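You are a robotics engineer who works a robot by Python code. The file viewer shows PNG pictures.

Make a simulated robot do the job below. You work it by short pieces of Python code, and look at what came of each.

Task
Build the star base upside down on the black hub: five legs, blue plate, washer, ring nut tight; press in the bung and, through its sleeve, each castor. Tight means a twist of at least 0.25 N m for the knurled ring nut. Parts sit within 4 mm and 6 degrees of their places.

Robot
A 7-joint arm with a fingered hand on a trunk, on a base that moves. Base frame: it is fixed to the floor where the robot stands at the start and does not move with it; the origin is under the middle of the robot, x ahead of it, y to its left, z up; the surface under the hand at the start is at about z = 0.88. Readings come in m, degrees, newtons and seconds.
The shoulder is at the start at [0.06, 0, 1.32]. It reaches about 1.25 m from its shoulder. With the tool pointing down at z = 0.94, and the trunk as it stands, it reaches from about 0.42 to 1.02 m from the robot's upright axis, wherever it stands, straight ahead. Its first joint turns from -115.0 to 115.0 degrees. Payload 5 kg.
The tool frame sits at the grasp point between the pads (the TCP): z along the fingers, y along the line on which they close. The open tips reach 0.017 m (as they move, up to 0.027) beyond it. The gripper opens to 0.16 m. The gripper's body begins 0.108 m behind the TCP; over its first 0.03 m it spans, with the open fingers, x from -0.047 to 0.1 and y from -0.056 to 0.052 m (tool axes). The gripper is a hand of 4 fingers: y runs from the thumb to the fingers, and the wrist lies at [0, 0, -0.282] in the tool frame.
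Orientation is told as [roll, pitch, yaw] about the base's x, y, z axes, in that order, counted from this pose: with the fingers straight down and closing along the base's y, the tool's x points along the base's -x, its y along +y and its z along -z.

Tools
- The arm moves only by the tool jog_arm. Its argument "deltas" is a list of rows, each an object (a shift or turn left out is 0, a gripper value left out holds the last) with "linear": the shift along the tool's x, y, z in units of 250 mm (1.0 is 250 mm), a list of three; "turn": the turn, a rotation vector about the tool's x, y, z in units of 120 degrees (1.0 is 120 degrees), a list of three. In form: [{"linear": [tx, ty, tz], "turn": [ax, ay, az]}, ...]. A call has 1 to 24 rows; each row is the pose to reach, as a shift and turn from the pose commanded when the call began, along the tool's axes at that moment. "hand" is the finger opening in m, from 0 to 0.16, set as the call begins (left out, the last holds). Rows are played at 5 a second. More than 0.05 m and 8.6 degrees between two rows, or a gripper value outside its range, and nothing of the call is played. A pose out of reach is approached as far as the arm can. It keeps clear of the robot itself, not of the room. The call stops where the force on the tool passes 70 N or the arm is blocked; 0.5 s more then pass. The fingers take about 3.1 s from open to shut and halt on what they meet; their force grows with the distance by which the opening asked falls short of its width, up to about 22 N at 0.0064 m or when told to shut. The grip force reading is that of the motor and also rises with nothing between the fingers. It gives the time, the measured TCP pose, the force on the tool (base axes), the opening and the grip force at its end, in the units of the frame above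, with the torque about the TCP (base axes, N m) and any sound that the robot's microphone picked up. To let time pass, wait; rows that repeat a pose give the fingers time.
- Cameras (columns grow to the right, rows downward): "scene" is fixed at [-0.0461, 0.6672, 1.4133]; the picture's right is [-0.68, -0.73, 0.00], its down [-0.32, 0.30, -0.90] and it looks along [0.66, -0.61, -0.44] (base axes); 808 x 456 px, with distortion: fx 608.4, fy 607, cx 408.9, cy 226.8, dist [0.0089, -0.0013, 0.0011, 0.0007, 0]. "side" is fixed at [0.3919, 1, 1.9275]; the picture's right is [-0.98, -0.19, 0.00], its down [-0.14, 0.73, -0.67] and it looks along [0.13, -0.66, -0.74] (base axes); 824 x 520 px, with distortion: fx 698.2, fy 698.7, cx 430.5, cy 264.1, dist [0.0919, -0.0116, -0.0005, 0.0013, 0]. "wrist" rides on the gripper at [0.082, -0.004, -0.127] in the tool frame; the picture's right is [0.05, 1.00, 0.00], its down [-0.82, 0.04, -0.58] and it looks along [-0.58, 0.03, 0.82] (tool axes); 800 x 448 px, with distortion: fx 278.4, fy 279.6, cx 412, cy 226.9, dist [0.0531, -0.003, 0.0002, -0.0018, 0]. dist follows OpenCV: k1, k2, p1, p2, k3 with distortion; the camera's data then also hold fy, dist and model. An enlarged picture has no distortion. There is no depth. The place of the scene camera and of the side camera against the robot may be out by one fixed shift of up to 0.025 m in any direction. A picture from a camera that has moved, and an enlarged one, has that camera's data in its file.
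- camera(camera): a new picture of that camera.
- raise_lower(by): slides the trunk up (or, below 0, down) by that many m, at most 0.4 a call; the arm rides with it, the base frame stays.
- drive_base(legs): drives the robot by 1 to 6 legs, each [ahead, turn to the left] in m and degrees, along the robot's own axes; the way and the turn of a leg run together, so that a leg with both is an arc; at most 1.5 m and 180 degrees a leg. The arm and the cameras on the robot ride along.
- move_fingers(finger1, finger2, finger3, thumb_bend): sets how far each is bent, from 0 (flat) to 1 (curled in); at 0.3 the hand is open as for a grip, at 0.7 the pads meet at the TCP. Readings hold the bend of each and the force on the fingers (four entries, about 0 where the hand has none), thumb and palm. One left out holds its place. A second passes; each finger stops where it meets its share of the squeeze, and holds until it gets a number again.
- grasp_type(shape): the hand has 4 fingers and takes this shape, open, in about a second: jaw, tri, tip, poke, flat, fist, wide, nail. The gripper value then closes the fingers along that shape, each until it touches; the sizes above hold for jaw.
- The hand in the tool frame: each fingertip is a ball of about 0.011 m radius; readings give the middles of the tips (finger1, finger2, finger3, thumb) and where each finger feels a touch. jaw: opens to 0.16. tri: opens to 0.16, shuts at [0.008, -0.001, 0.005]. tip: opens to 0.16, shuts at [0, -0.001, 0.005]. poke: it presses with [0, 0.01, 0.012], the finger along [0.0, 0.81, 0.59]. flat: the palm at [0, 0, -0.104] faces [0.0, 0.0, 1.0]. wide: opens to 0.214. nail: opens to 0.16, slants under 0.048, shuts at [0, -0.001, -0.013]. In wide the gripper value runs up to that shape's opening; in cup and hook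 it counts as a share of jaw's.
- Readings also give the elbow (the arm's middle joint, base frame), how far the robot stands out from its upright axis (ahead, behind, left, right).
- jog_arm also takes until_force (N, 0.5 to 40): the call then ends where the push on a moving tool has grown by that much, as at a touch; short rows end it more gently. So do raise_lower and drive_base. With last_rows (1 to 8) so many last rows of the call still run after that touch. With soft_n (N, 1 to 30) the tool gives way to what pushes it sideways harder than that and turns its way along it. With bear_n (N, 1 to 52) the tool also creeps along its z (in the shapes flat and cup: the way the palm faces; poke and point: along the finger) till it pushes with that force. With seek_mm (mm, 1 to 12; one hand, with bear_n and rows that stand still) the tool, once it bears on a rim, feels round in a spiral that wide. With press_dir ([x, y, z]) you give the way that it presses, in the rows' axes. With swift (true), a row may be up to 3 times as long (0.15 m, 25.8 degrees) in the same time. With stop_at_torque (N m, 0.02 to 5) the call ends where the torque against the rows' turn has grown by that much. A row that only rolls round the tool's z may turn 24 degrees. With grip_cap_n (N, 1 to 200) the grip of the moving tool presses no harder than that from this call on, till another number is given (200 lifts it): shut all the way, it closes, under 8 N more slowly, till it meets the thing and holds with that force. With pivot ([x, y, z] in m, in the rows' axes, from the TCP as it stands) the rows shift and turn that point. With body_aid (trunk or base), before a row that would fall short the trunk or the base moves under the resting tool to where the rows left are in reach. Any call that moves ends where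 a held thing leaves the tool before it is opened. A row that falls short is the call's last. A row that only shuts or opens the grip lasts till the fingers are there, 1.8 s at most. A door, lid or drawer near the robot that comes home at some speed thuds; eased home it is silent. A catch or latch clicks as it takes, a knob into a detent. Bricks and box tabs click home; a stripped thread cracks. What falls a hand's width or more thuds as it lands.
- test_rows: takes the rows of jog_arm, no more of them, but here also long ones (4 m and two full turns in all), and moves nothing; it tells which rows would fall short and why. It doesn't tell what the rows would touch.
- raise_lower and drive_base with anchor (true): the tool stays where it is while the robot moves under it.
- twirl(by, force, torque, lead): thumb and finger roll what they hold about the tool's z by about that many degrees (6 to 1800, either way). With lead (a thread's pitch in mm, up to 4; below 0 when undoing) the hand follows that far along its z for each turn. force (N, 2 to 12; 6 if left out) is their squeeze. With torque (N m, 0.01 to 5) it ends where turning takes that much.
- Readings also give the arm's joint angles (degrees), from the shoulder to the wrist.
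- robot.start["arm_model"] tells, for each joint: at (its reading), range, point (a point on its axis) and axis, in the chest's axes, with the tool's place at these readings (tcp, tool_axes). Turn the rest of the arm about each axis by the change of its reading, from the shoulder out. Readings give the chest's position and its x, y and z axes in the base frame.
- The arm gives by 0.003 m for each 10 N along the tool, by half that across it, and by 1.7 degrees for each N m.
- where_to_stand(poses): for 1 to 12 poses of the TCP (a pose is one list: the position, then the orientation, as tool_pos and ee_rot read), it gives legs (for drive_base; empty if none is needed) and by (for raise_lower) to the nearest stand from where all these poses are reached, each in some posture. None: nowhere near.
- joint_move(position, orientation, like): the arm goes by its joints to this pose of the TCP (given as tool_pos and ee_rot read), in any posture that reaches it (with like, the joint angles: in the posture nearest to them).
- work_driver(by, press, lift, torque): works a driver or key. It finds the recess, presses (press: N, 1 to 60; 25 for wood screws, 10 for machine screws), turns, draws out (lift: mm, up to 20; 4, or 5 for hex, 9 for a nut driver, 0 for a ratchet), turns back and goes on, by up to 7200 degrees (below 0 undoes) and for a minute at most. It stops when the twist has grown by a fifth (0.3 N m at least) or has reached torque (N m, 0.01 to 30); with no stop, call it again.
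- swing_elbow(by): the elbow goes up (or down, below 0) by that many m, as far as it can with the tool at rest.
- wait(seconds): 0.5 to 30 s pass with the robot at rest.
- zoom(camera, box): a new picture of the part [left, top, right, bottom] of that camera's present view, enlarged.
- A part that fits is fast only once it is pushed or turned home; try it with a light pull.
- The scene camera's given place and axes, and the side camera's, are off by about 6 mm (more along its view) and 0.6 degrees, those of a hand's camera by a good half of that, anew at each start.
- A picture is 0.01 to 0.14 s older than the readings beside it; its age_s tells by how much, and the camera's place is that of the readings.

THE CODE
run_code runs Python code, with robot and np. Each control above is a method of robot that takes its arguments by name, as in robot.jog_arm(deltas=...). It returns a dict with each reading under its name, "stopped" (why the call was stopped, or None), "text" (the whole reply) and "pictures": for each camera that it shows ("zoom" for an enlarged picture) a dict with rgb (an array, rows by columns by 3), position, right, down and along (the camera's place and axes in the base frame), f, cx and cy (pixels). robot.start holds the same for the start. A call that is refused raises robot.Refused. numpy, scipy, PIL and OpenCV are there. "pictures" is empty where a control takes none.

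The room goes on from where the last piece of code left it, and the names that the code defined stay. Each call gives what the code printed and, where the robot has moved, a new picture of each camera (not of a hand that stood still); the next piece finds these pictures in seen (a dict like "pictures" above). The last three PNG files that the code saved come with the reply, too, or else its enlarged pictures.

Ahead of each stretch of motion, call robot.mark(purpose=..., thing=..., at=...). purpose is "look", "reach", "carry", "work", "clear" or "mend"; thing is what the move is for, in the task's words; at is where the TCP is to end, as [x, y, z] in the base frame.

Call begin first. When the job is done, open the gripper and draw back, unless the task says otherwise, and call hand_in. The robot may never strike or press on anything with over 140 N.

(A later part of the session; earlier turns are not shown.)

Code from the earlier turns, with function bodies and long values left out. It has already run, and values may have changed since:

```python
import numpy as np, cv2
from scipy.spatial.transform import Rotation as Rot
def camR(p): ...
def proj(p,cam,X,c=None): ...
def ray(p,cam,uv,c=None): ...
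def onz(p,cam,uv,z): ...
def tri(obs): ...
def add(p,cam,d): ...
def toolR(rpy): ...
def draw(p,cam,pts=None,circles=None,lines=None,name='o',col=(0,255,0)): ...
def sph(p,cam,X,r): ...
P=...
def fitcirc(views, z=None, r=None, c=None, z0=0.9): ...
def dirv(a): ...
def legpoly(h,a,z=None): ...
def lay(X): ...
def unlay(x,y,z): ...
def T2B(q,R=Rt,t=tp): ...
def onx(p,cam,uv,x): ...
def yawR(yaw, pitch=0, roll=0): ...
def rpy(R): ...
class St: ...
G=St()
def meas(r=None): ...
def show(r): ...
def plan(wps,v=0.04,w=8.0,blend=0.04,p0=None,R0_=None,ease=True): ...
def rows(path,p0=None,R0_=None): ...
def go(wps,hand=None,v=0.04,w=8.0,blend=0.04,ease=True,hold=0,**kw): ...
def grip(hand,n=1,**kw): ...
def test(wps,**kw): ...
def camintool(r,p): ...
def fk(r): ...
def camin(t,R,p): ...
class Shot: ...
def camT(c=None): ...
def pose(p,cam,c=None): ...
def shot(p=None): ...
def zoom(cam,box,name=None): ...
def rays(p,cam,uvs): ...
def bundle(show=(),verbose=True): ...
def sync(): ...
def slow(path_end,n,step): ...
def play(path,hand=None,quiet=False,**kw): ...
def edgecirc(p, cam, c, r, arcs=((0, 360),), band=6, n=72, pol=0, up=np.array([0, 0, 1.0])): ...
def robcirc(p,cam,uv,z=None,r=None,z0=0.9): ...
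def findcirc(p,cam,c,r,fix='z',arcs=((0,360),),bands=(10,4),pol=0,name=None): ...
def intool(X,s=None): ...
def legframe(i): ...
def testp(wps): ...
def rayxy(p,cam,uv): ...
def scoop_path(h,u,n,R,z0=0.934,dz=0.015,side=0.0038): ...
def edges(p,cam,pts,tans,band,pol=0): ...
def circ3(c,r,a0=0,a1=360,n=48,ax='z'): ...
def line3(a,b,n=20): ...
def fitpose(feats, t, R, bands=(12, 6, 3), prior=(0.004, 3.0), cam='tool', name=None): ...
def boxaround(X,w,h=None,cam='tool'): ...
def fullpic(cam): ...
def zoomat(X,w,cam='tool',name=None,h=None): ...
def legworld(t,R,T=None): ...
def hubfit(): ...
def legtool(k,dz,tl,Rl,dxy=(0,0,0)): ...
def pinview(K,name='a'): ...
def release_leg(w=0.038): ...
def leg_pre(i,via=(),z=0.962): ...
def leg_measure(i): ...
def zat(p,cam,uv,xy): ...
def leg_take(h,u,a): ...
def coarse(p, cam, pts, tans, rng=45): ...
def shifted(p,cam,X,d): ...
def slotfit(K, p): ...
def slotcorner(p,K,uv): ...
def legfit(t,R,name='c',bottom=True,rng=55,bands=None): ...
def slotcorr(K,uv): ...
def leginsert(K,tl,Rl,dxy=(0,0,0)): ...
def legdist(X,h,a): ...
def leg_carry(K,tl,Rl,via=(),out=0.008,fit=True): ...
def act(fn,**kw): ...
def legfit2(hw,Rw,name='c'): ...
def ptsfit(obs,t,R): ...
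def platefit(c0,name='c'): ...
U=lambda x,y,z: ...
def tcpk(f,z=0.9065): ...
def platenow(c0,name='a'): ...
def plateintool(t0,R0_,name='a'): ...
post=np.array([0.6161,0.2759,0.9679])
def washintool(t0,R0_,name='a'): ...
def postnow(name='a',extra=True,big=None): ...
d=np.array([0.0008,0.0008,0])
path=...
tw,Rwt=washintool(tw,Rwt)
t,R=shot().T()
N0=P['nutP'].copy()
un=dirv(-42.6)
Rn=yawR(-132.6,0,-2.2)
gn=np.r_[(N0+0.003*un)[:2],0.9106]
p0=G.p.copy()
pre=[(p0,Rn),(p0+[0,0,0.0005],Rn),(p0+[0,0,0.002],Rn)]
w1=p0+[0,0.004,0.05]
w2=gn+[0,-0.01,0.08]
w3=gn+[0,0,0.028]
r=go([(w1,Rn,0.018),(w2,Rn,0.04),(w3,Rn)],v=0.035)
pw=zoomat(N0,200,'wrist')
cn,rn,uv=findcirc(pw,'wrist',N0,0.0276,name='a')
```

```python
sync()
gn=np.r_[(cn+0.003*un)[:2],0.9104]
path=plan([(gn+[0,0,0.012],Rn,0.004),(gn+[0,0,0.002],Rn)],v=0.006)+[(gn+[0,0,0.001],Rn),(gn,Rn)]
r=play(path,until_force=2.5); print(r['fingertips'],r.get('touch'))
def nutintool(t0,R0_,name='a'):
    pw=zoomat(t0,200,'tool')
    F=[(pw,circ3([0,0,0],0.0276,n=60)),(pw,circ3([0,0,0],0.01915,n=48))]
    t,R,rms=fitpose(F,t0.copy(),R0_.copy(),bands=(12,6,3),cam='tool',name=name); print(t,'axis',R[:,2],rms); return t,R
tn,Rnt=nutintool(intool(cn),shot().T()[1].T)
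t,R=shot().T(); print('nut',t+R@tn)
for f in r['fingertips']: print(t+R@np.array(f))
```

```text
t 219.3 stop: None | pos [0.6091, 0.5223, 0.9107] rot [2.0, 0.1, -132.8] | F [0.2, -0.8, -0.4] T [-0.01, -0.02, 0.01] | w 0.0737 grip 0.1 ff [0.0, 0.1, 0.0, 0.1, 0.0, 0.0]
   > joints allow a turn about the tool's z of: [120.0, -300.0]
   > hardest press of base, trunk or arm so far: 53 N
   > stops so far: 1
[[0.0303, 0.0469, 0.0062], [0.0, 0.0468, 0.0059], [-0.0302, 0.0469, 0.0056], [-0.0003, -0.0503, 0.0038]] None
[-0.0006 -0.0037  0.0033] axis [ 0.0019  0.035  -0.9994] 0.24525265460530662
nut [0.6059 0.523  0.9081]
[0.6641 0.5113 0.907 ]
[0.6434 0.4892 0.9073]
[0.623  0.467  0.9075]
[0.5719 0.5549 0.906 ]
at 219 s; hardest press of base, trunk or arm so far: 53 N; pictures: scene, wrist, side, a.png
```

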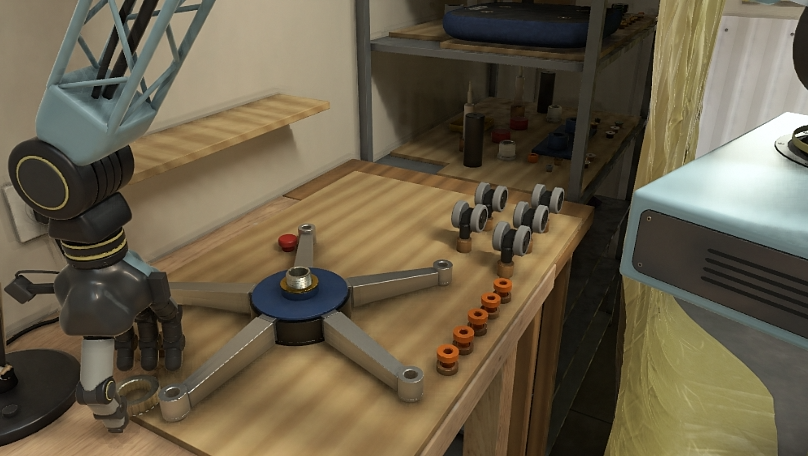

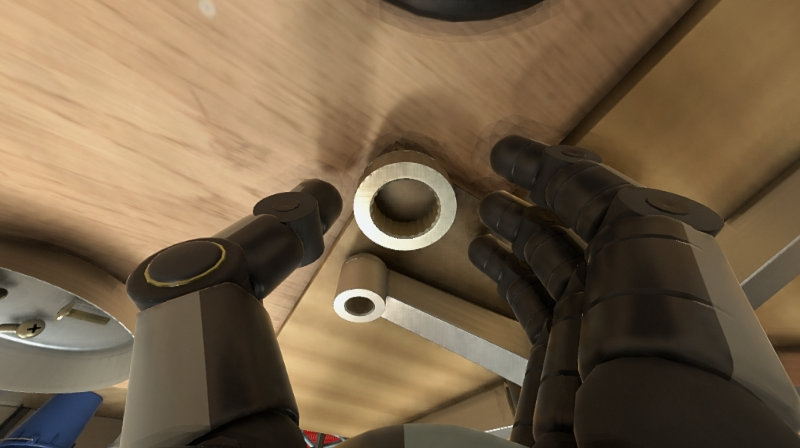

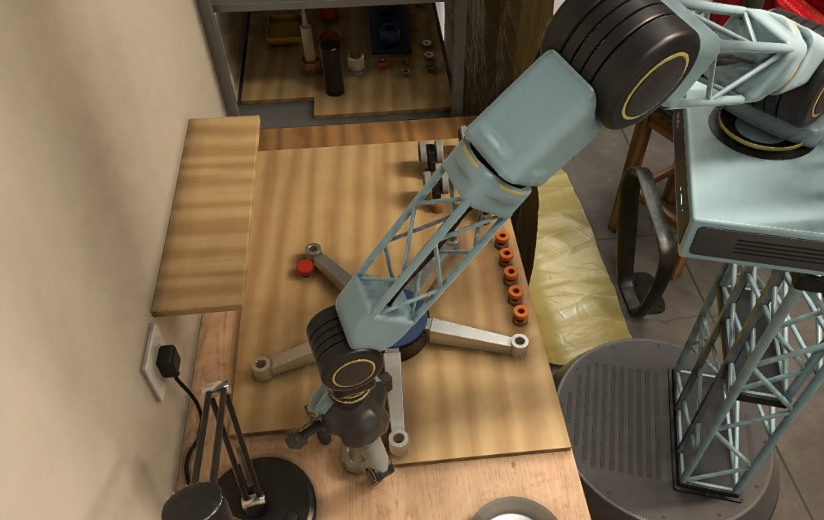

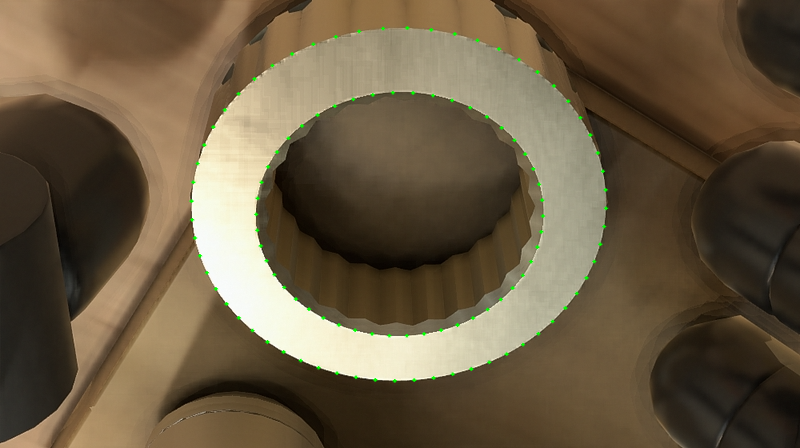

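```python
sync()
r=play([(G.p+[0,0,-0.0008],Rn),(G.p+[0,0,-0.0015],Rn)])
r=grip(0.0,n=8,grip_cap_n=200); print(r['fingertips'],r.get('touch'))
tn,Rnt=nutintool(tn,Rnt)
```

```text
t 220.1 stop: None | pos [0.6078, 0.5233, 0.909] rot [2.0, 0.1, -132.8] | F [-0.3, 0.3, -0.2] T [0.0, -0.03, 0.04] | w 0.0737 grip 0.0 ff [0.1, 0.0, 0.0, 0.1, 0.0, 0.1]
   > joints allow a turn about the tool's z of: [120.0, -300.0]
   > hardest press of base, trunk or arm so far: 53 N
   > stops so far: 1
t 223.2 stop: None | pos [0.6093, 0.5237, 0.9082] rot [2.0, 0.0, -132.8] | F [-0.3, -1.2, 0.2] T [-0.04, 0.03, 0.02] | w 0.0396 grip 19.5 ff [3.2, 1.5, 3.1, 0.1, 6.3, 0.1]
   > mean force: [0.14, -0.37, 0.81]
   > touch: [[0.0227, 0.0071, 0.0061], [-0.0003, 0.0242, 0.0062], [-0.0263, 0.0186, 0.0111], [-0.0001, -0.0298, 0.0054]]
   > joints allow a turn about the tool's z of: [120.0, -300.0]
   > hardest press of base, trunk or arm so far: 53 N
   > stops so far: 1
[[0.0296, 0.0106, 0.0073], [-0.0003, 0.0333, 0.0058], [-0.0303, 0.0208, 0.0062], [-0.0008, -0.04, 0.0037]] [[0.0227, 0.0071, 0.0061], [-0.0003, 0.0242, 0.0062], [-0.0263, 0.0186, 0.0111], [-0.0001, -0.0298, 0.0054]]
[-0.0007 -0.0028  0.0019] axis [ 0.0097  0.1491 -0.9888] 1.0621845863979562
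at 223 s; hardest press of base, trunk or arm so far: 53 N; pictures: scene, wrist, side, a.png
```

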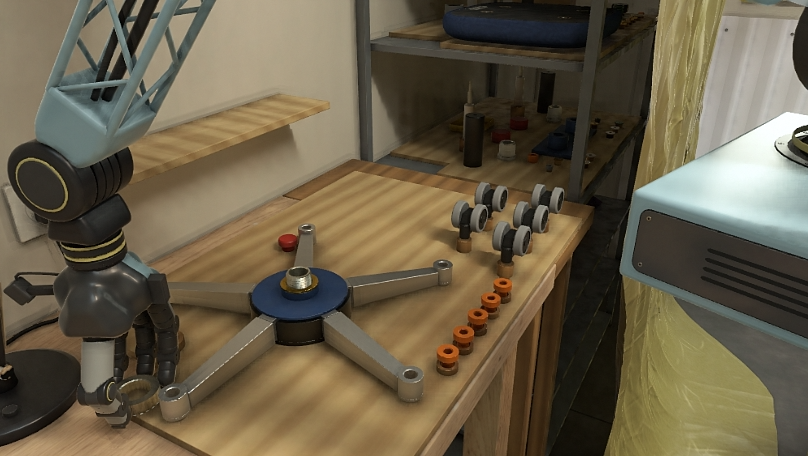

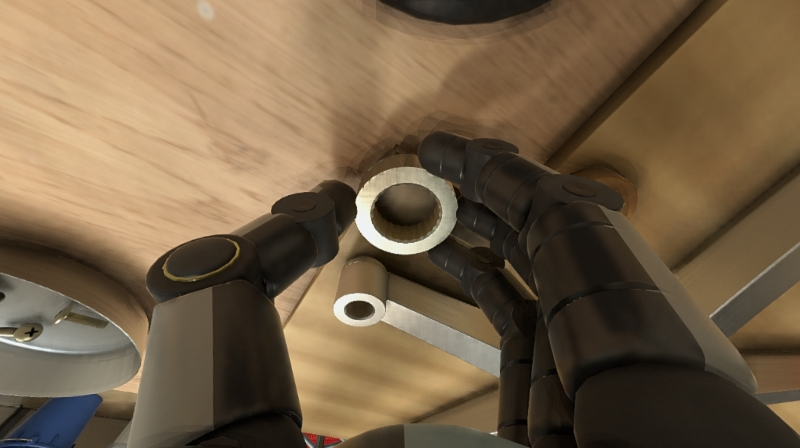

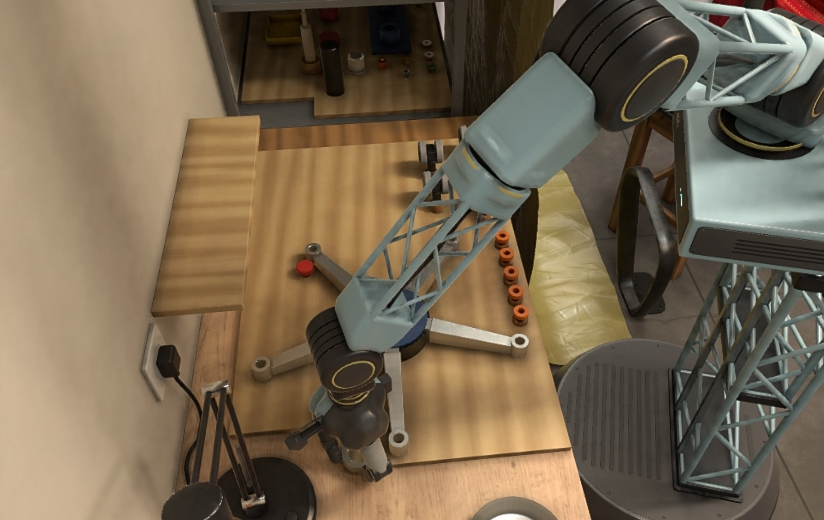

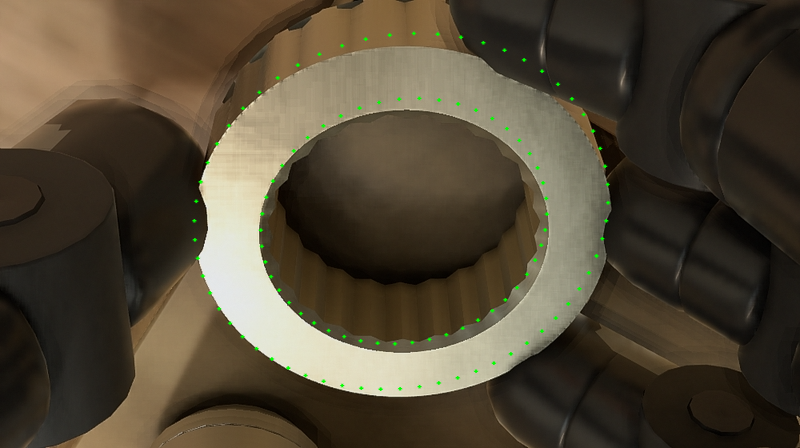

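```python
def nutintool(t0,R0_,name='a'):
    pw=zoomat(t0,200,'tool')
    X,T=circ3([0,0,0],0.01915,n=48); X2,T2=circ3([0,0,0],0.0276,n=60)
    sh=coarse(pw,'tool',np.r_[X,X2]@R0_.T+t0,np.r_[T,T2]@R0_.T,rng=30); t0=onz(pw,'tool',proj(pw,'tool',t0)[0]+sh,t0[2])
    F=[(pw,(X2,T2)),(pw,(X,T))]
    t,R,rms=fitpose(F,t0.copy(),R0_.copy(),bands=(10,5,3),cam='tool',name=name); print(t,'axis',R[:,2],rms); return t,R
tn,Rnt=nutintool(np.array([-0.002,-0.003,0.0015]),shot().T()[1].T)
robot.mark(purpose='carry',thing='ring nut',at=[0.616,0.276,0.985])
sync()
r=play([(G.p+[0,0,z],Rn) for z in (0.0005,0.001,0.002,0.004,0.007,0.010)]); print(r['fingertips'],r.get('touch'))
tn,Rnt=nutintool(tn,Rnt,'b')
```

```text
[-0.0018 -0.003   0.001 ] axis [-0.0028  0.0397 -0.9992] 0.24132057126784467
t 224.9 stop: None | pos [0.6103, 0.5221, 0.9196] rot [2.0, 0.1, -132.8] | F [-0.4, -0.1, -1.5] T [0.0, 0.01, 0.0] | w 0.0384 grip 22.5 ff [6.7, 5.7, 5.2, 0.0, 17.2, 0.0]
   > touch: [[0.0226, 0.007, 0.0058], [0.0003, 0.0253, 0.0051], [-0.0232, 0.0162, 0.0067], [0.0, -0.0287, 0.0036]]
   > joints allow a turn about the tool's z of: [120.0, -300.0]
   > hardest press of base, trunk or arm so far: 53 N
   > stops so far: 1
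[[0.0302, 0.0118, 0.0057], [-0.0003, 0.0333, 0.0058], [-0.0301, 0.0201, 0.0058], [-0.0009, -0.0392, 0.0042]] [[0.0226, 0.007, 0.0058], [0.0003, 0.0253, 0.0051], [-0.0232, 0.0162, 0.0067], [0.0, -0.0287, 0.0036]]
[-0.0019 -0.0023  0.0005] axis [-0.0144  0.0485 -0.9987] 0.21818443980758984
at 225 s; hardest press of base, trunk or arm so far: 53 N; pictures: scene, wrist, side, a.png, b.png
```

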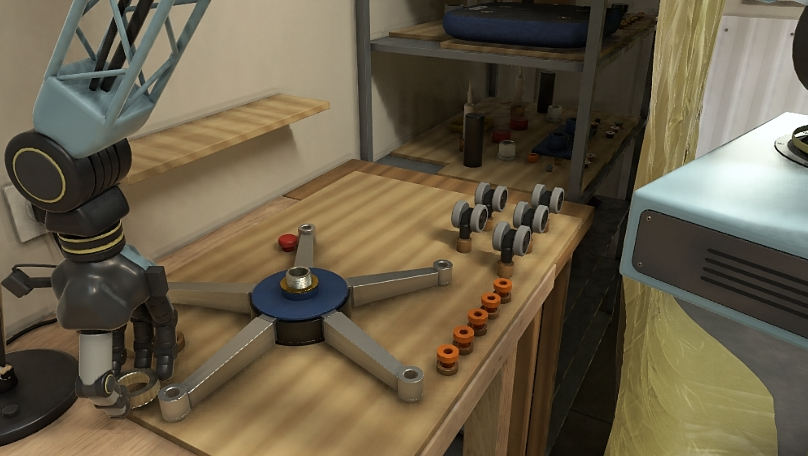

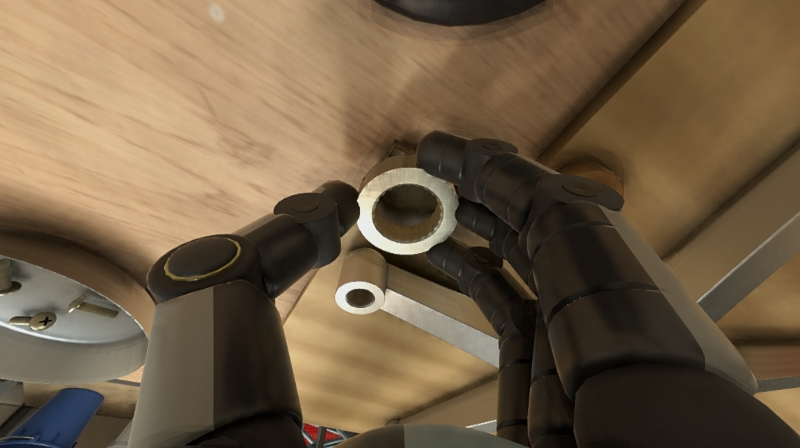

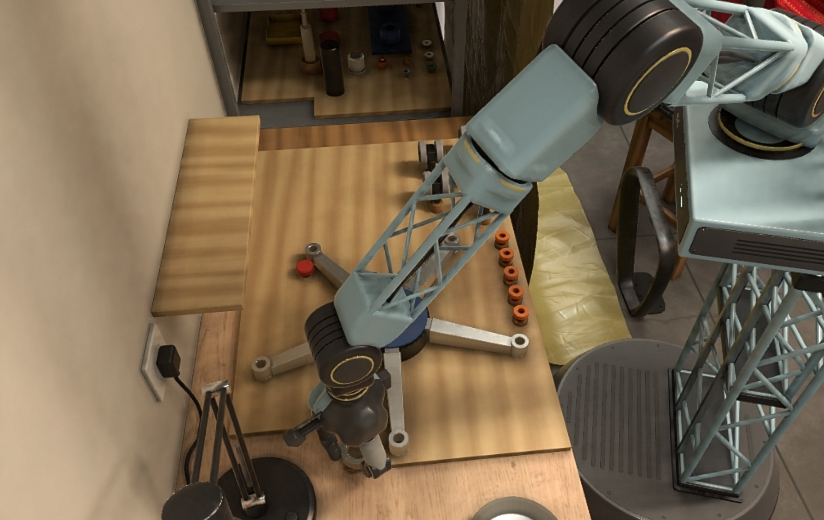

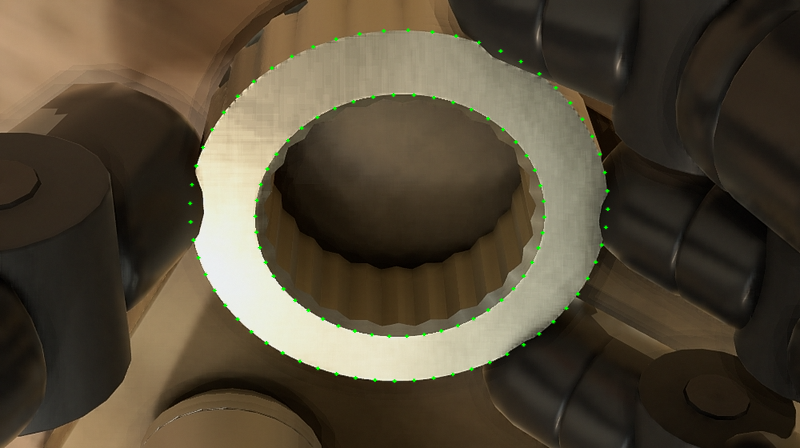

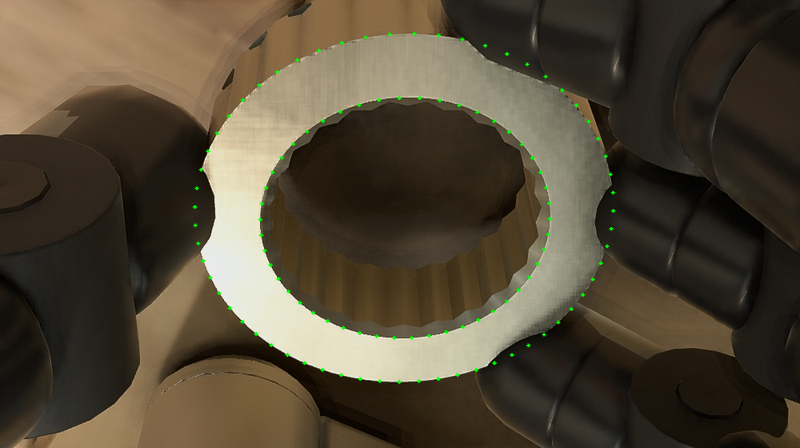

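```python
def level(ax,yaw):
    ax=np.array(ax)/np.linalg.norm(ax); z=np.array([0,0,-1.]); v=np.cross(ax,z); s=np.linalg.norm(v)
    Q=Rot.from_rotvec(v/max(s,1e-9)*np.arctan2(s,ax@z)).as_matrix()
    return yawR(yaw)@Q
axn=Rnt[:,2].copy(); Y0=75
Re=level(axn,Y0); print(Re@axn,rpy(Re))
sync()
end=post+[0,0,0.021]-Re@tn
w1=G.p.copy(); w1[2]=1.005; w1[1]-=0.01
w2=G.p+(end-G.p)*0.55; w2[2]=1.01
w3=end.copy(); w3[2]=1.003
wps=[(w1,level(axn,-100),0.04),(w2,level(axn,-15),0.05),(w3,level(axn,68),0.01),(end,Re)]
testp(wps)
r=go(wps,v=0.03,w=8.5); print(r['fingertips'],r['joint angles'],r['elbow'])
tn,Rnt=nutintool(tn,Rnt,'b')
t,R=shot().T(); print('nut',t+R@tn,R@Rnt[:,2])
pc_=postnow()
pc=zoomat(post+[0,0,0.005],110,'scene'); draw(pc,'scene',circles=[(post,0.0146),(t+R@tn,0.0276)],name='c');
```

```text
[ 0. -0.  1.] [ 2.7804 -0.8276 74.9799]
every row is in reach
fingertips at the last pose, as now bent (base frame): [[0.593, 0.249, 0.983], [0.58, 0.284, 0.984], [0.6, 0.31, 0.984], [0.649, 0.265, 0.983]]
t 228.1 stop: None | pos [0.6117, 0.4004, 1.0097] rot [3.2, -1.0, -23.7] | F [0.7, 1.3, -1.5] T [-0.01, 0.03, -0.02] | w 0.0377 grip 21.9 ff [6.6, 6.1, 6.0, 0.0, 18.3, 0.2]
   > touch: [[0.0233, 0.0071, 0.0077], [-0.0001, 0.0254, 0.005], [-0.0229, 0.0166, 0.0066], [-0.0003, -0.0298, 0.0043]]
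   > joints allow a turn about the tool's z of: [250.0, -190.0]
   > hardest press of base, trunk or arm so far: 53 N
   > stops so far: 1
t 231.2 stop: None | pos [0.6141, 0.275, 0.9879] rot [2.8, -1.1, 74.8] | F [0.2, 0.0, -1.6] T [-0.02, -0.03, 0.01] | w 0.0377 grip 21.5 ff [6.6, 6.3, 6.0, 0.1, 18.2, 0.1]
   > touch: [[0.0236, 0.0067, 0.007], [0.0, 0.0247, 0.0056], [-0.0225, 0.0156, 0.0055], [-0.0002, -0.0283, 0.004]]
   > joints allow a turn about the tool's z of: [360.0, -80.0]
   > hardest press of base, trunk or arm so far: 53 N
   > stops so far: 1
[[0.0295, 0.0117, 0.0073], [-0.0003, 0.0333, 0.0058], [-0.0301, 0.0201, 0.0058], [-0.0009, -0.0392, 0.0042]] [3.4, 50.0, 37.3, 109.5, -44.2, 37.4, -103.6] [0.4646, 0.0029, 1.614]
[-0.0018 -0.0023  0.0007] axis [ 0.0009  0.0494 -0.9988] 0.2823082216935595
nut [0.6159 0.2749 0.9872] [-0.0058 -0.0195  0.9998]
post seen [0.6176 0.2752 0.968 ] shift [ 1.5 -0.7  0.1] 0.45375551797134284
at 231 s; hardest press of base, trunk or arm so far: 53 N; pictures: scene, wrist, side, b.png, a.png, c.png
```

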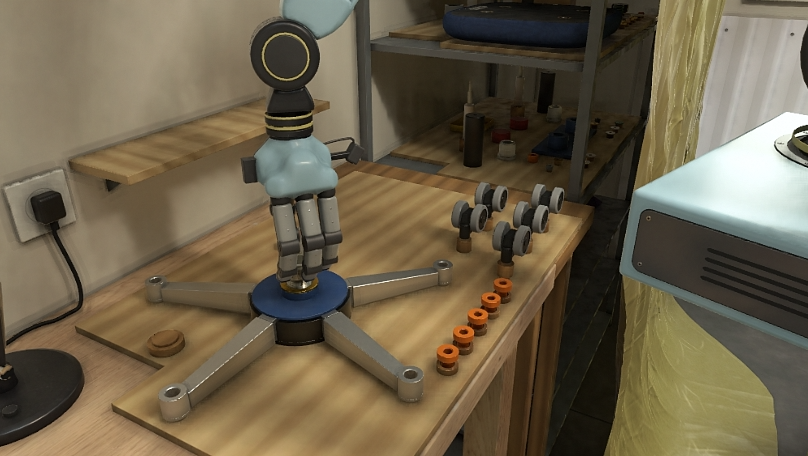

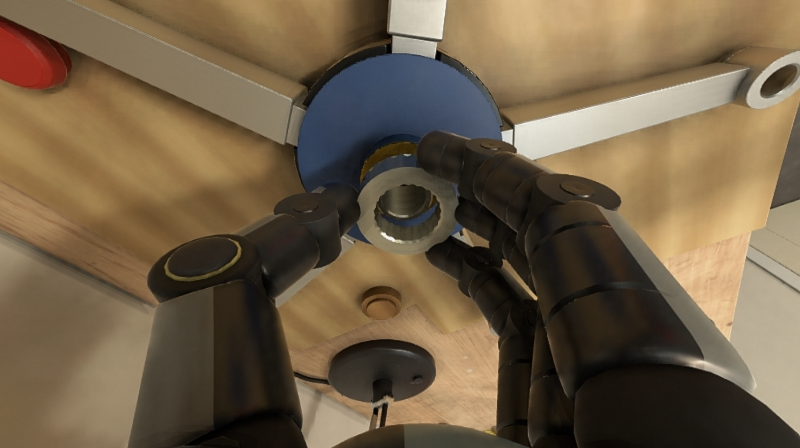

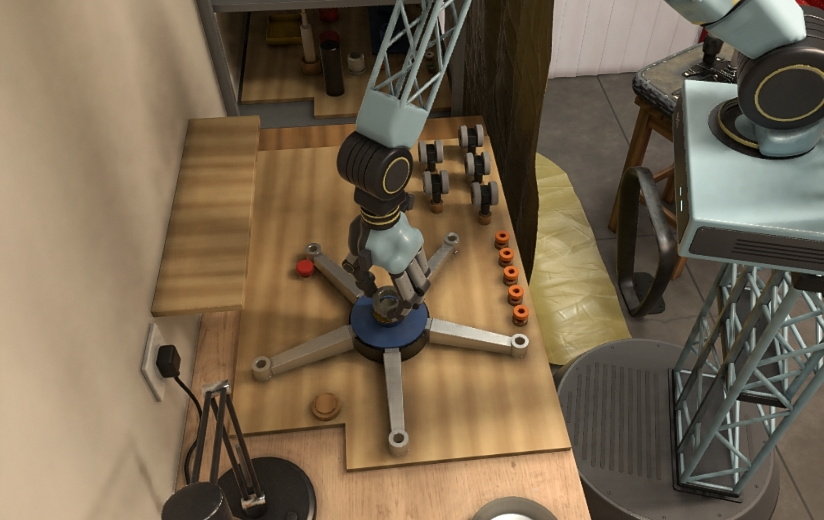

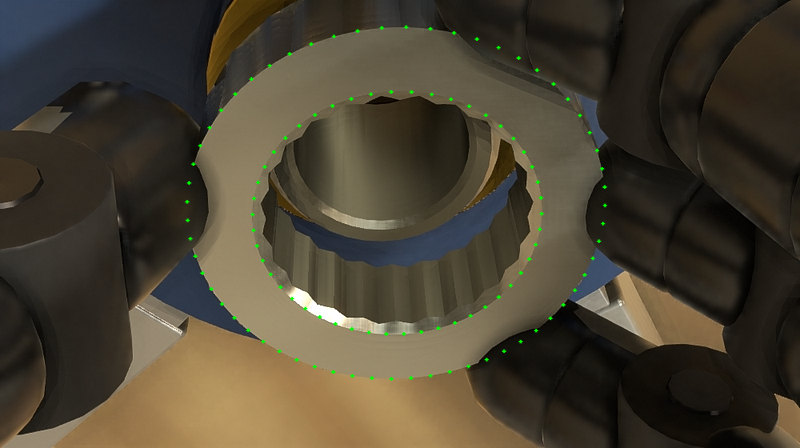

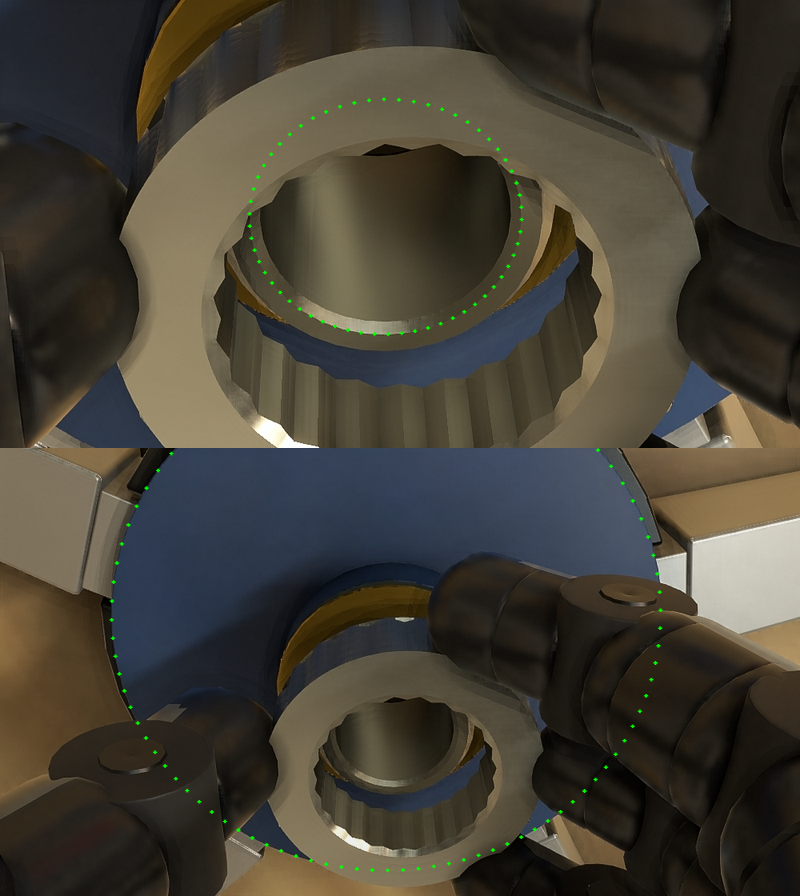

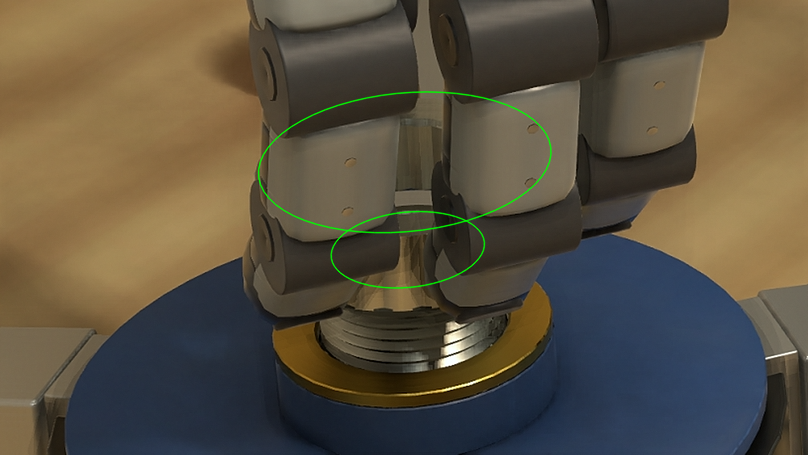

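```python
sync(); axn=np.array([-0.001,0.049,-1.0]); Re=level(axn,Y0)
t,R=shot().T()
c_now=t+R@tn; tgt=np.r_[pc_[:2]-[0.0002,0],c_now[2]]
p1=tgt-Re@tn
path=[(G.p+(p1-G.p)*min(1,(i+1)/2)+np.array([0,0,-z]),Re) for i,z in enumerate([0.0005,0.001,0.002,0.003,0.004,0.005,0.006,0.007,0.008,0.009,0.010,0.011,0.012])]
r=play(path,until_force=3); print(r['fingertips'],r.get('touch'))
tn,Rnt=nutintool(tn,Rnt,'b')
t,R=shot().T(); print('nut',t+R@tn,R@Rnt[:,2])
pc_=postnow()
pc=zoomat(post+[0,0,0.005],110,'scene'); draw(pc,'scene',circles=[(post,0.0146),(t+R@tn,0.0276)],name='c');
```

```text
t 233.4 stop: stopped in row 9: the force on the tool changed by as much as was asked; the commanded pose now lies on the row's line, as far along as the tool got | pos [0.6137, 0.2747, 0.983] rot [2.5, -0.5, 74.6] | F [0.4, 0.2, -1.8] T [0.01, -0.01, -0.02] | w 0.0383 grip 22.1 ff [7.3, 6.0, 6.3, 0.0, 19.0, 0.0]
   > touch: [[0.0231, 0.0071, 0.0061], [0.0008, 0.0248, 0.0047], [-0.0234, 0.0165, 0.0062], [0.0, -0.0292, 0.0036]]
   > joints allow a turn about the tool's z of: [360.0, -80.0]
   > hardest press of base, trunk or arm so far: 53 N
   > stops so far: 1
   > stopped in row 9: the force on the tool changed by as much as was asked; the commanded pose now lies on the row's line, as far along as the tool got
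[[0.0302, 0.0102, 0.0061], [-0.0003, 0.0333, 0.0058], [-0.0301, 0.0201, 0.0058], [-0.0009, -0.0392, 0.0042]] [[0.0231, 0.0071, 0.0061], [0.0008, 0.0248, 0.0047], [-0.0234, 0.0165, 0.0062], [0.0, -0.0292, 0.0036]]
[-0.0019 -0.0024  0.0006] axis [-0.0134  0.0478 -0.9988] 0.2877044132735497
nut [0.6169 0.2758 0.9823] [-0.0016  0.0059  1.    ]
post seen [0.6176 0.2755 0.9683] shift [ 1.5 -0.4  0.4] 0.5204307479634493
at 233 s; hardest press of base, trunk or arm so far: 53 N; pictures: scene, wrist, side, b.png, a.png, c.png
```

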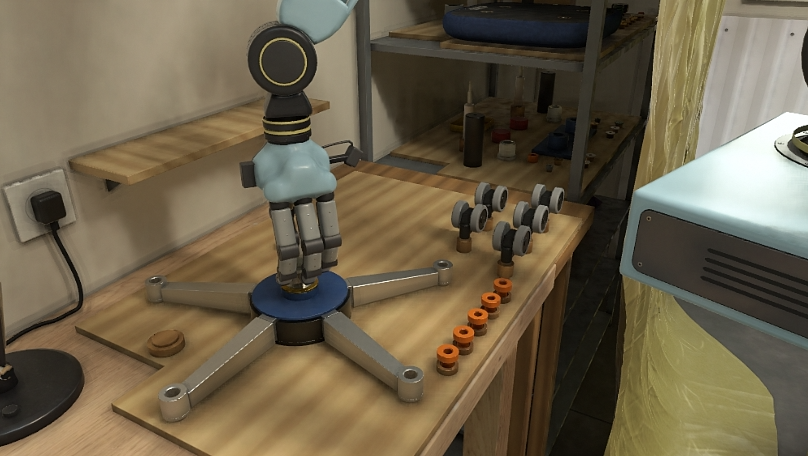

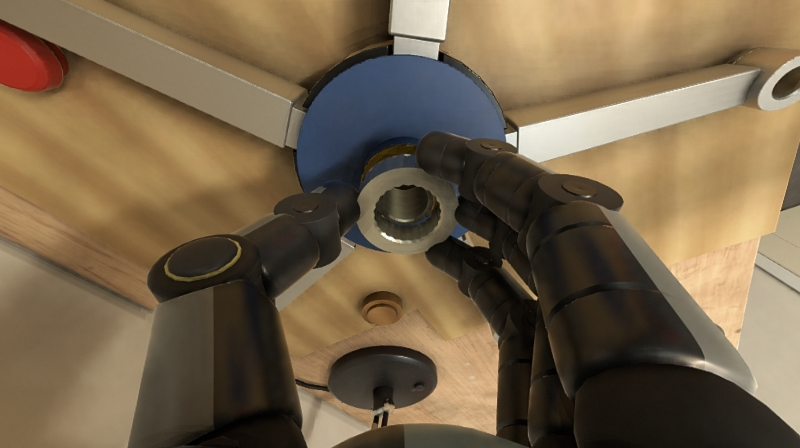

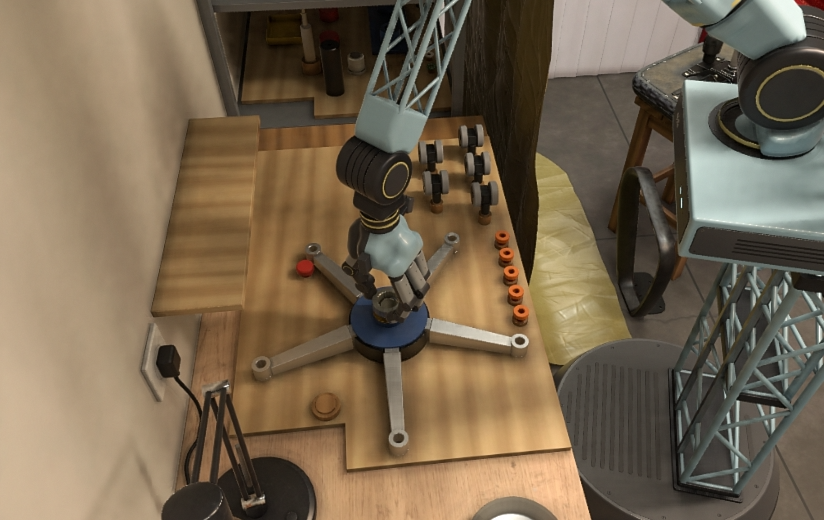

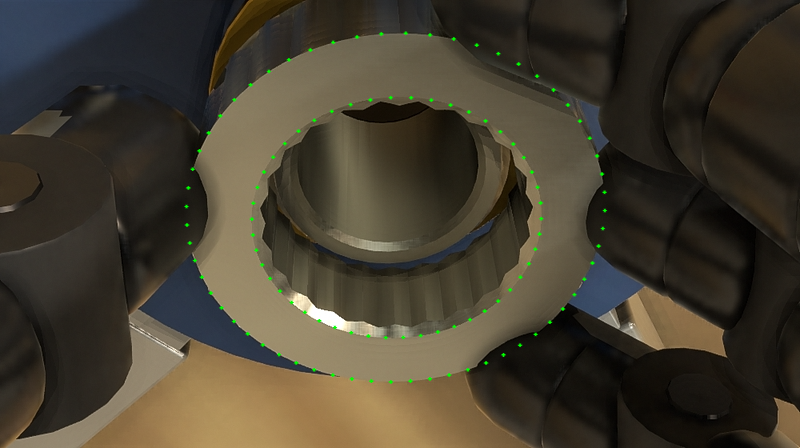

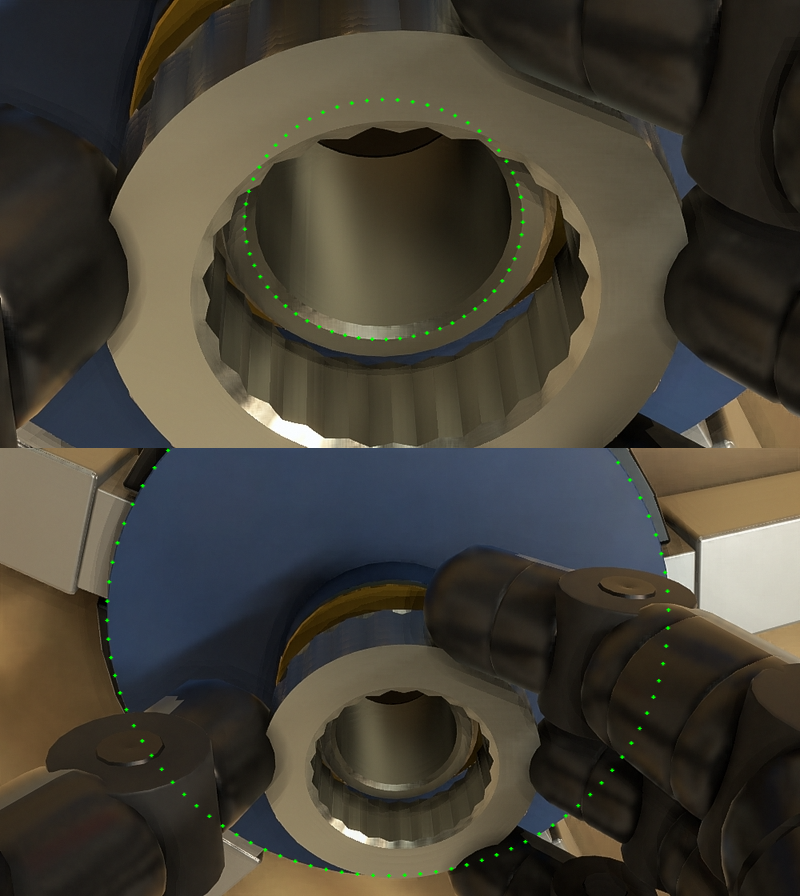

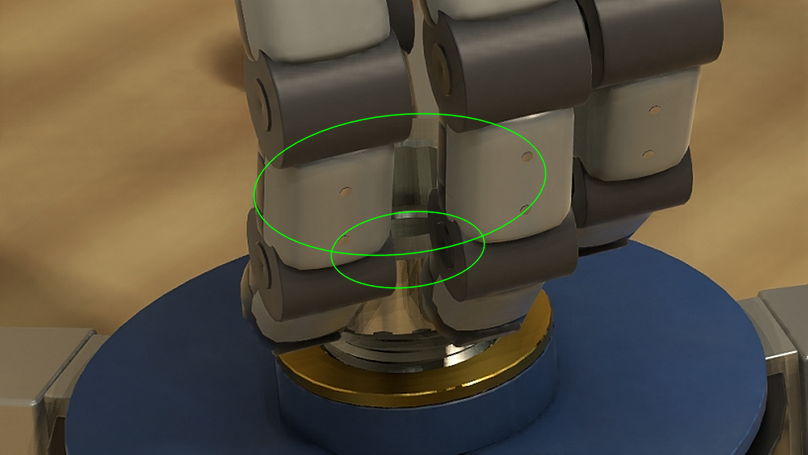

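```python
robot.mark(purpose='work',thing='ring nut',at=[0.616,0.276,0.968])
def screwpath(angs,tc,dz=0,shift=np.zeros(3)):
    c=G.p+G.R@tc; out=[]
    for i,a in enumerate(angs):
        Rk_=Rot.from_euler('z',-a,degrees=True).as_matrix()@G.R
        out.append((c+shift*min(1,(i+1)/2)-Rk_@tc+np.array([0,0,-dz*a/360]),Rk_))
    return out
sync()
angs=np.cumsum([3,6]+[8.4]*17)
r=play(screwpath(angs,tn,shift=np.array([0.0005,-0.0002,0])),bear_n=4,stop_at_torque=0.2); print(r['fingertips'],r['joint angles'],r['elbow'])
tn,Rnt=nutintool(tn,Rnt,'b')
t,R=shot().T(); print('nut',t+R@tn,R@Rnt[:,2])
pc_=postnow()
pc=zoomat(post+[0,0,0.005],110,'scene'); draw(pc,'scene',circles=[(post,0.0146),(t+R@tn,0.0276)],name='c');
```

```text
t 237.7 stop: None | pos [0.6176, 0.2802, 0.9768] rot [3.1, 0.2, -76.8] | F [2.2, 0.2, 1.8] T [-0.01, -0.03, 0.05] | w 0.0375 grip 22.0 ff [8.8, 7.2, 8.2, 0.0, 18.0, 0.0]
   > touch: [[0.0234, 0.0069, 0.0051], [-0.0001, 0.0247, 0.0042], [-0.0243, 0.0157, 0.0063], [-0.0003, -0.0293, 0.0036]]
   > joints allow a turn about the tool's z of: [210.0, -240.0]
   > hardest press of base, trunk or arm so far: 53 N
   > stops so far: 1
[[0.0299, 0.0118, 0.0065], [-0.0003, 0.0333, 0.0058], [-0.0301, 0.0201, 0.0058], [-0.0009, -0.0392, 0.0042]] [-28.5, 43.0, -2.2, 111.6, 2.7, 22.4, 11.3] [0.3895, 0.1754, 1.6539]
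[-0.0018 -0.0019  0.0007] axis [ 0.0032  0.0501 -0.9987] 0.28644814215567627
nut [0.6162 0.2764 0.9766] [-0.0025 -0.0011  1.    ]
post seen [0.6163 0.2761 0.9682] shift [0.2 0.2 0.3] 0.53618406892544
at 238 s; hardest press of base, trunk or arm so far: 53 N; pictures: scene, wrist, side, b.png, a.png, c.png
```

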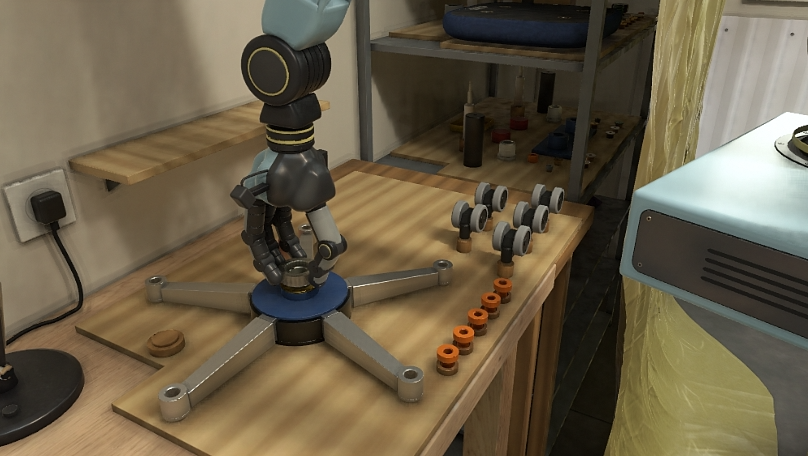

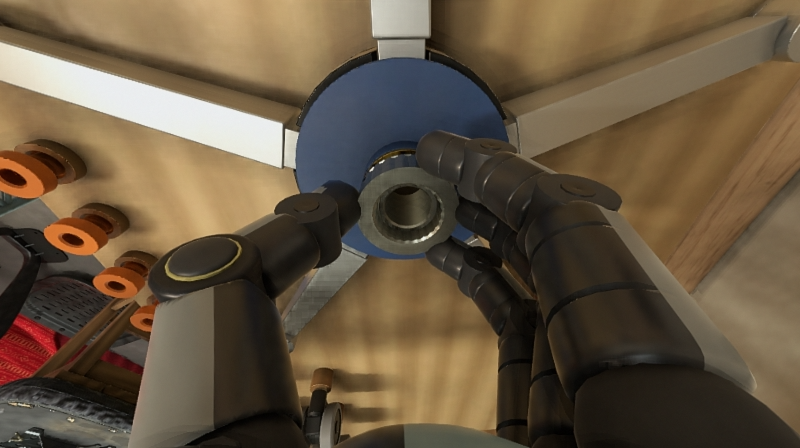

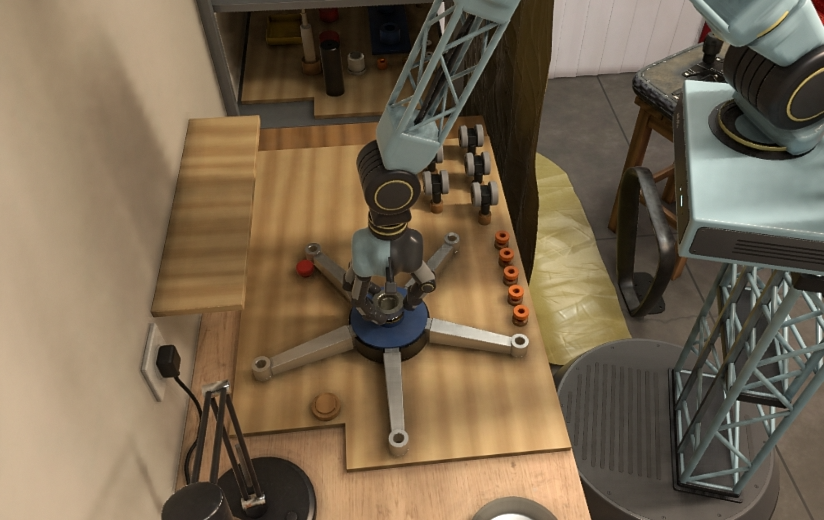

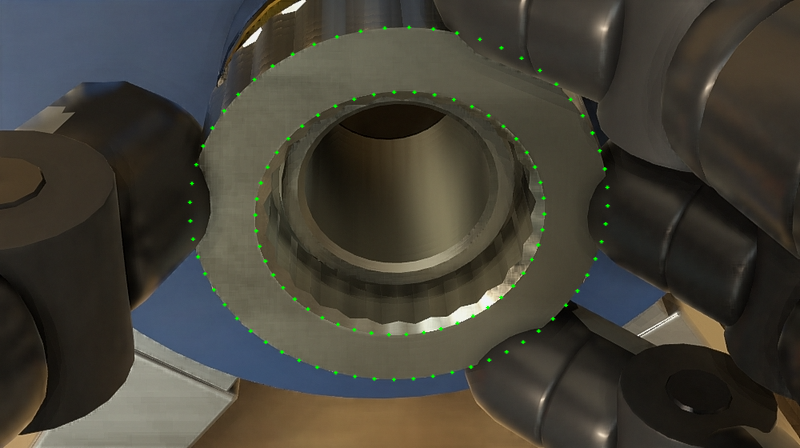

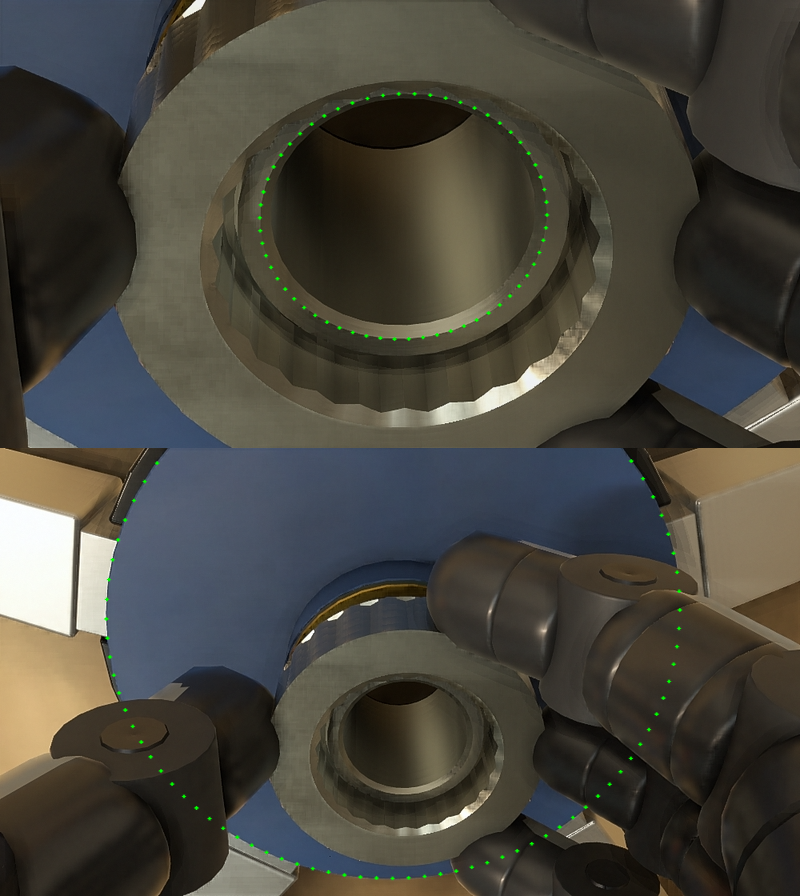

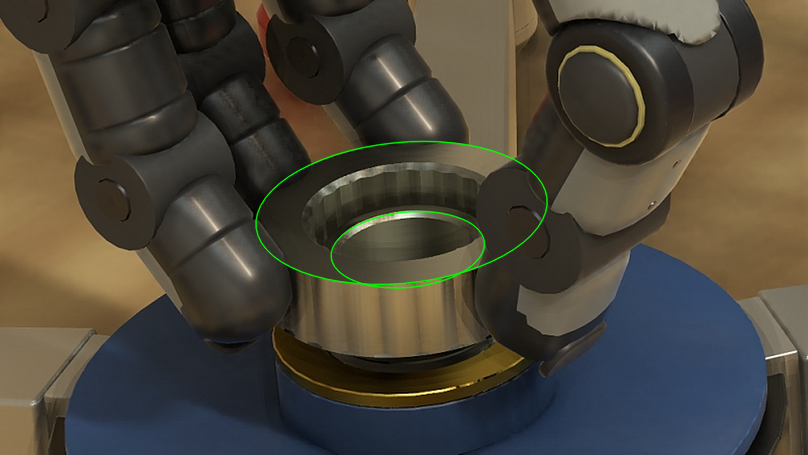

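```python
sync()
def turnangs(tot,step):
    N=1
    while True:
        k=np.arange(N)+0.5; wt=np.minimum(1,np.minimum(k/1.5,(N-k)/1.5))
        if wt.sum()*step>=tot: break
        N+=1
    return np.cumsum(wt)/wt.sum()*tot
try:
    r=play(screwpath(turnangs(160,16),tn),bear_n=4,stop_at_torque=0.2)
except robot.Refused as e:
    print('refused',e); r=play(screwpath(turnangs(160,8.4),tn),bear_n=4,stop_at_torque=0.2)
print(r['fingertips'],r['joint angles'],r['elbow'])
tn,Rnt=nutintool(tn,Rnt,'b')
t,R=shot().T(); print('nut',t+R@tn,R@Rnt[:,2])
pc_=postnow(); print('nut over post',(t+R@tn-pc_)*1000)
pc=zoomat(post+[0,0,0.005],110,'scene'); draw(pc,'scene',circles=[(post,0.0146),(t+R@tn,0.0276)],name='c');
```

```text
t 240.9 stop: None | pos [0.6161, 0.2728, 0.9754] rot [2.4, 0.0, 123.1] | F [2.9, -1.8, 2.8] T [-0.06, -0.02, 0.04] | w 0.0375 grip 22.2 ff [10.0, 6.6, 7.6, 0.1, 19.7, 0.0]
   > touch: [[0.0225, 0.0072, 0.0064], [-0.0003, 0.0242, 0.0051], [-0.0242, 0.0156, 0.0061], [0.0001, -0.0292, 0.0037]]
   > joints allow a turn about the tool's z of: [50.0, -360.0]
   > hardest press of base, trunk or arm so far: 53 N
   > stops so far: 1
[[0.0301, 0.0099, 0.0058], [-0.0003, 0.0333, 0.0058], [-0.0301, 0.0201, 0.0058], [-0.0009, -0.0392, 0.0042]] [-56.1, 52.8, -39.5, 108.0, 50.1, 41.2, 133.1] [0.3173, 0.3307, 1.5943]
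[-0.0018 -0.0022  0.0006] axis [-0.0021  0.0405 -0.9992] 0.3345289471612307
nut [0.6175 0.275  0.9749] [0.0004 0.0021 1.    ]
post seen [0.6172 0.2754 0.9674] shift [ 1.1 -0.5 -0.5] 0.4678103252973507
nut over post [ 0.3022 -0.3703  7.5059]
at 241 s; hardest press of base, trunk or arm so far: 53 N; pictures: scene, wrist, side, b.png, a.png, c.png
```

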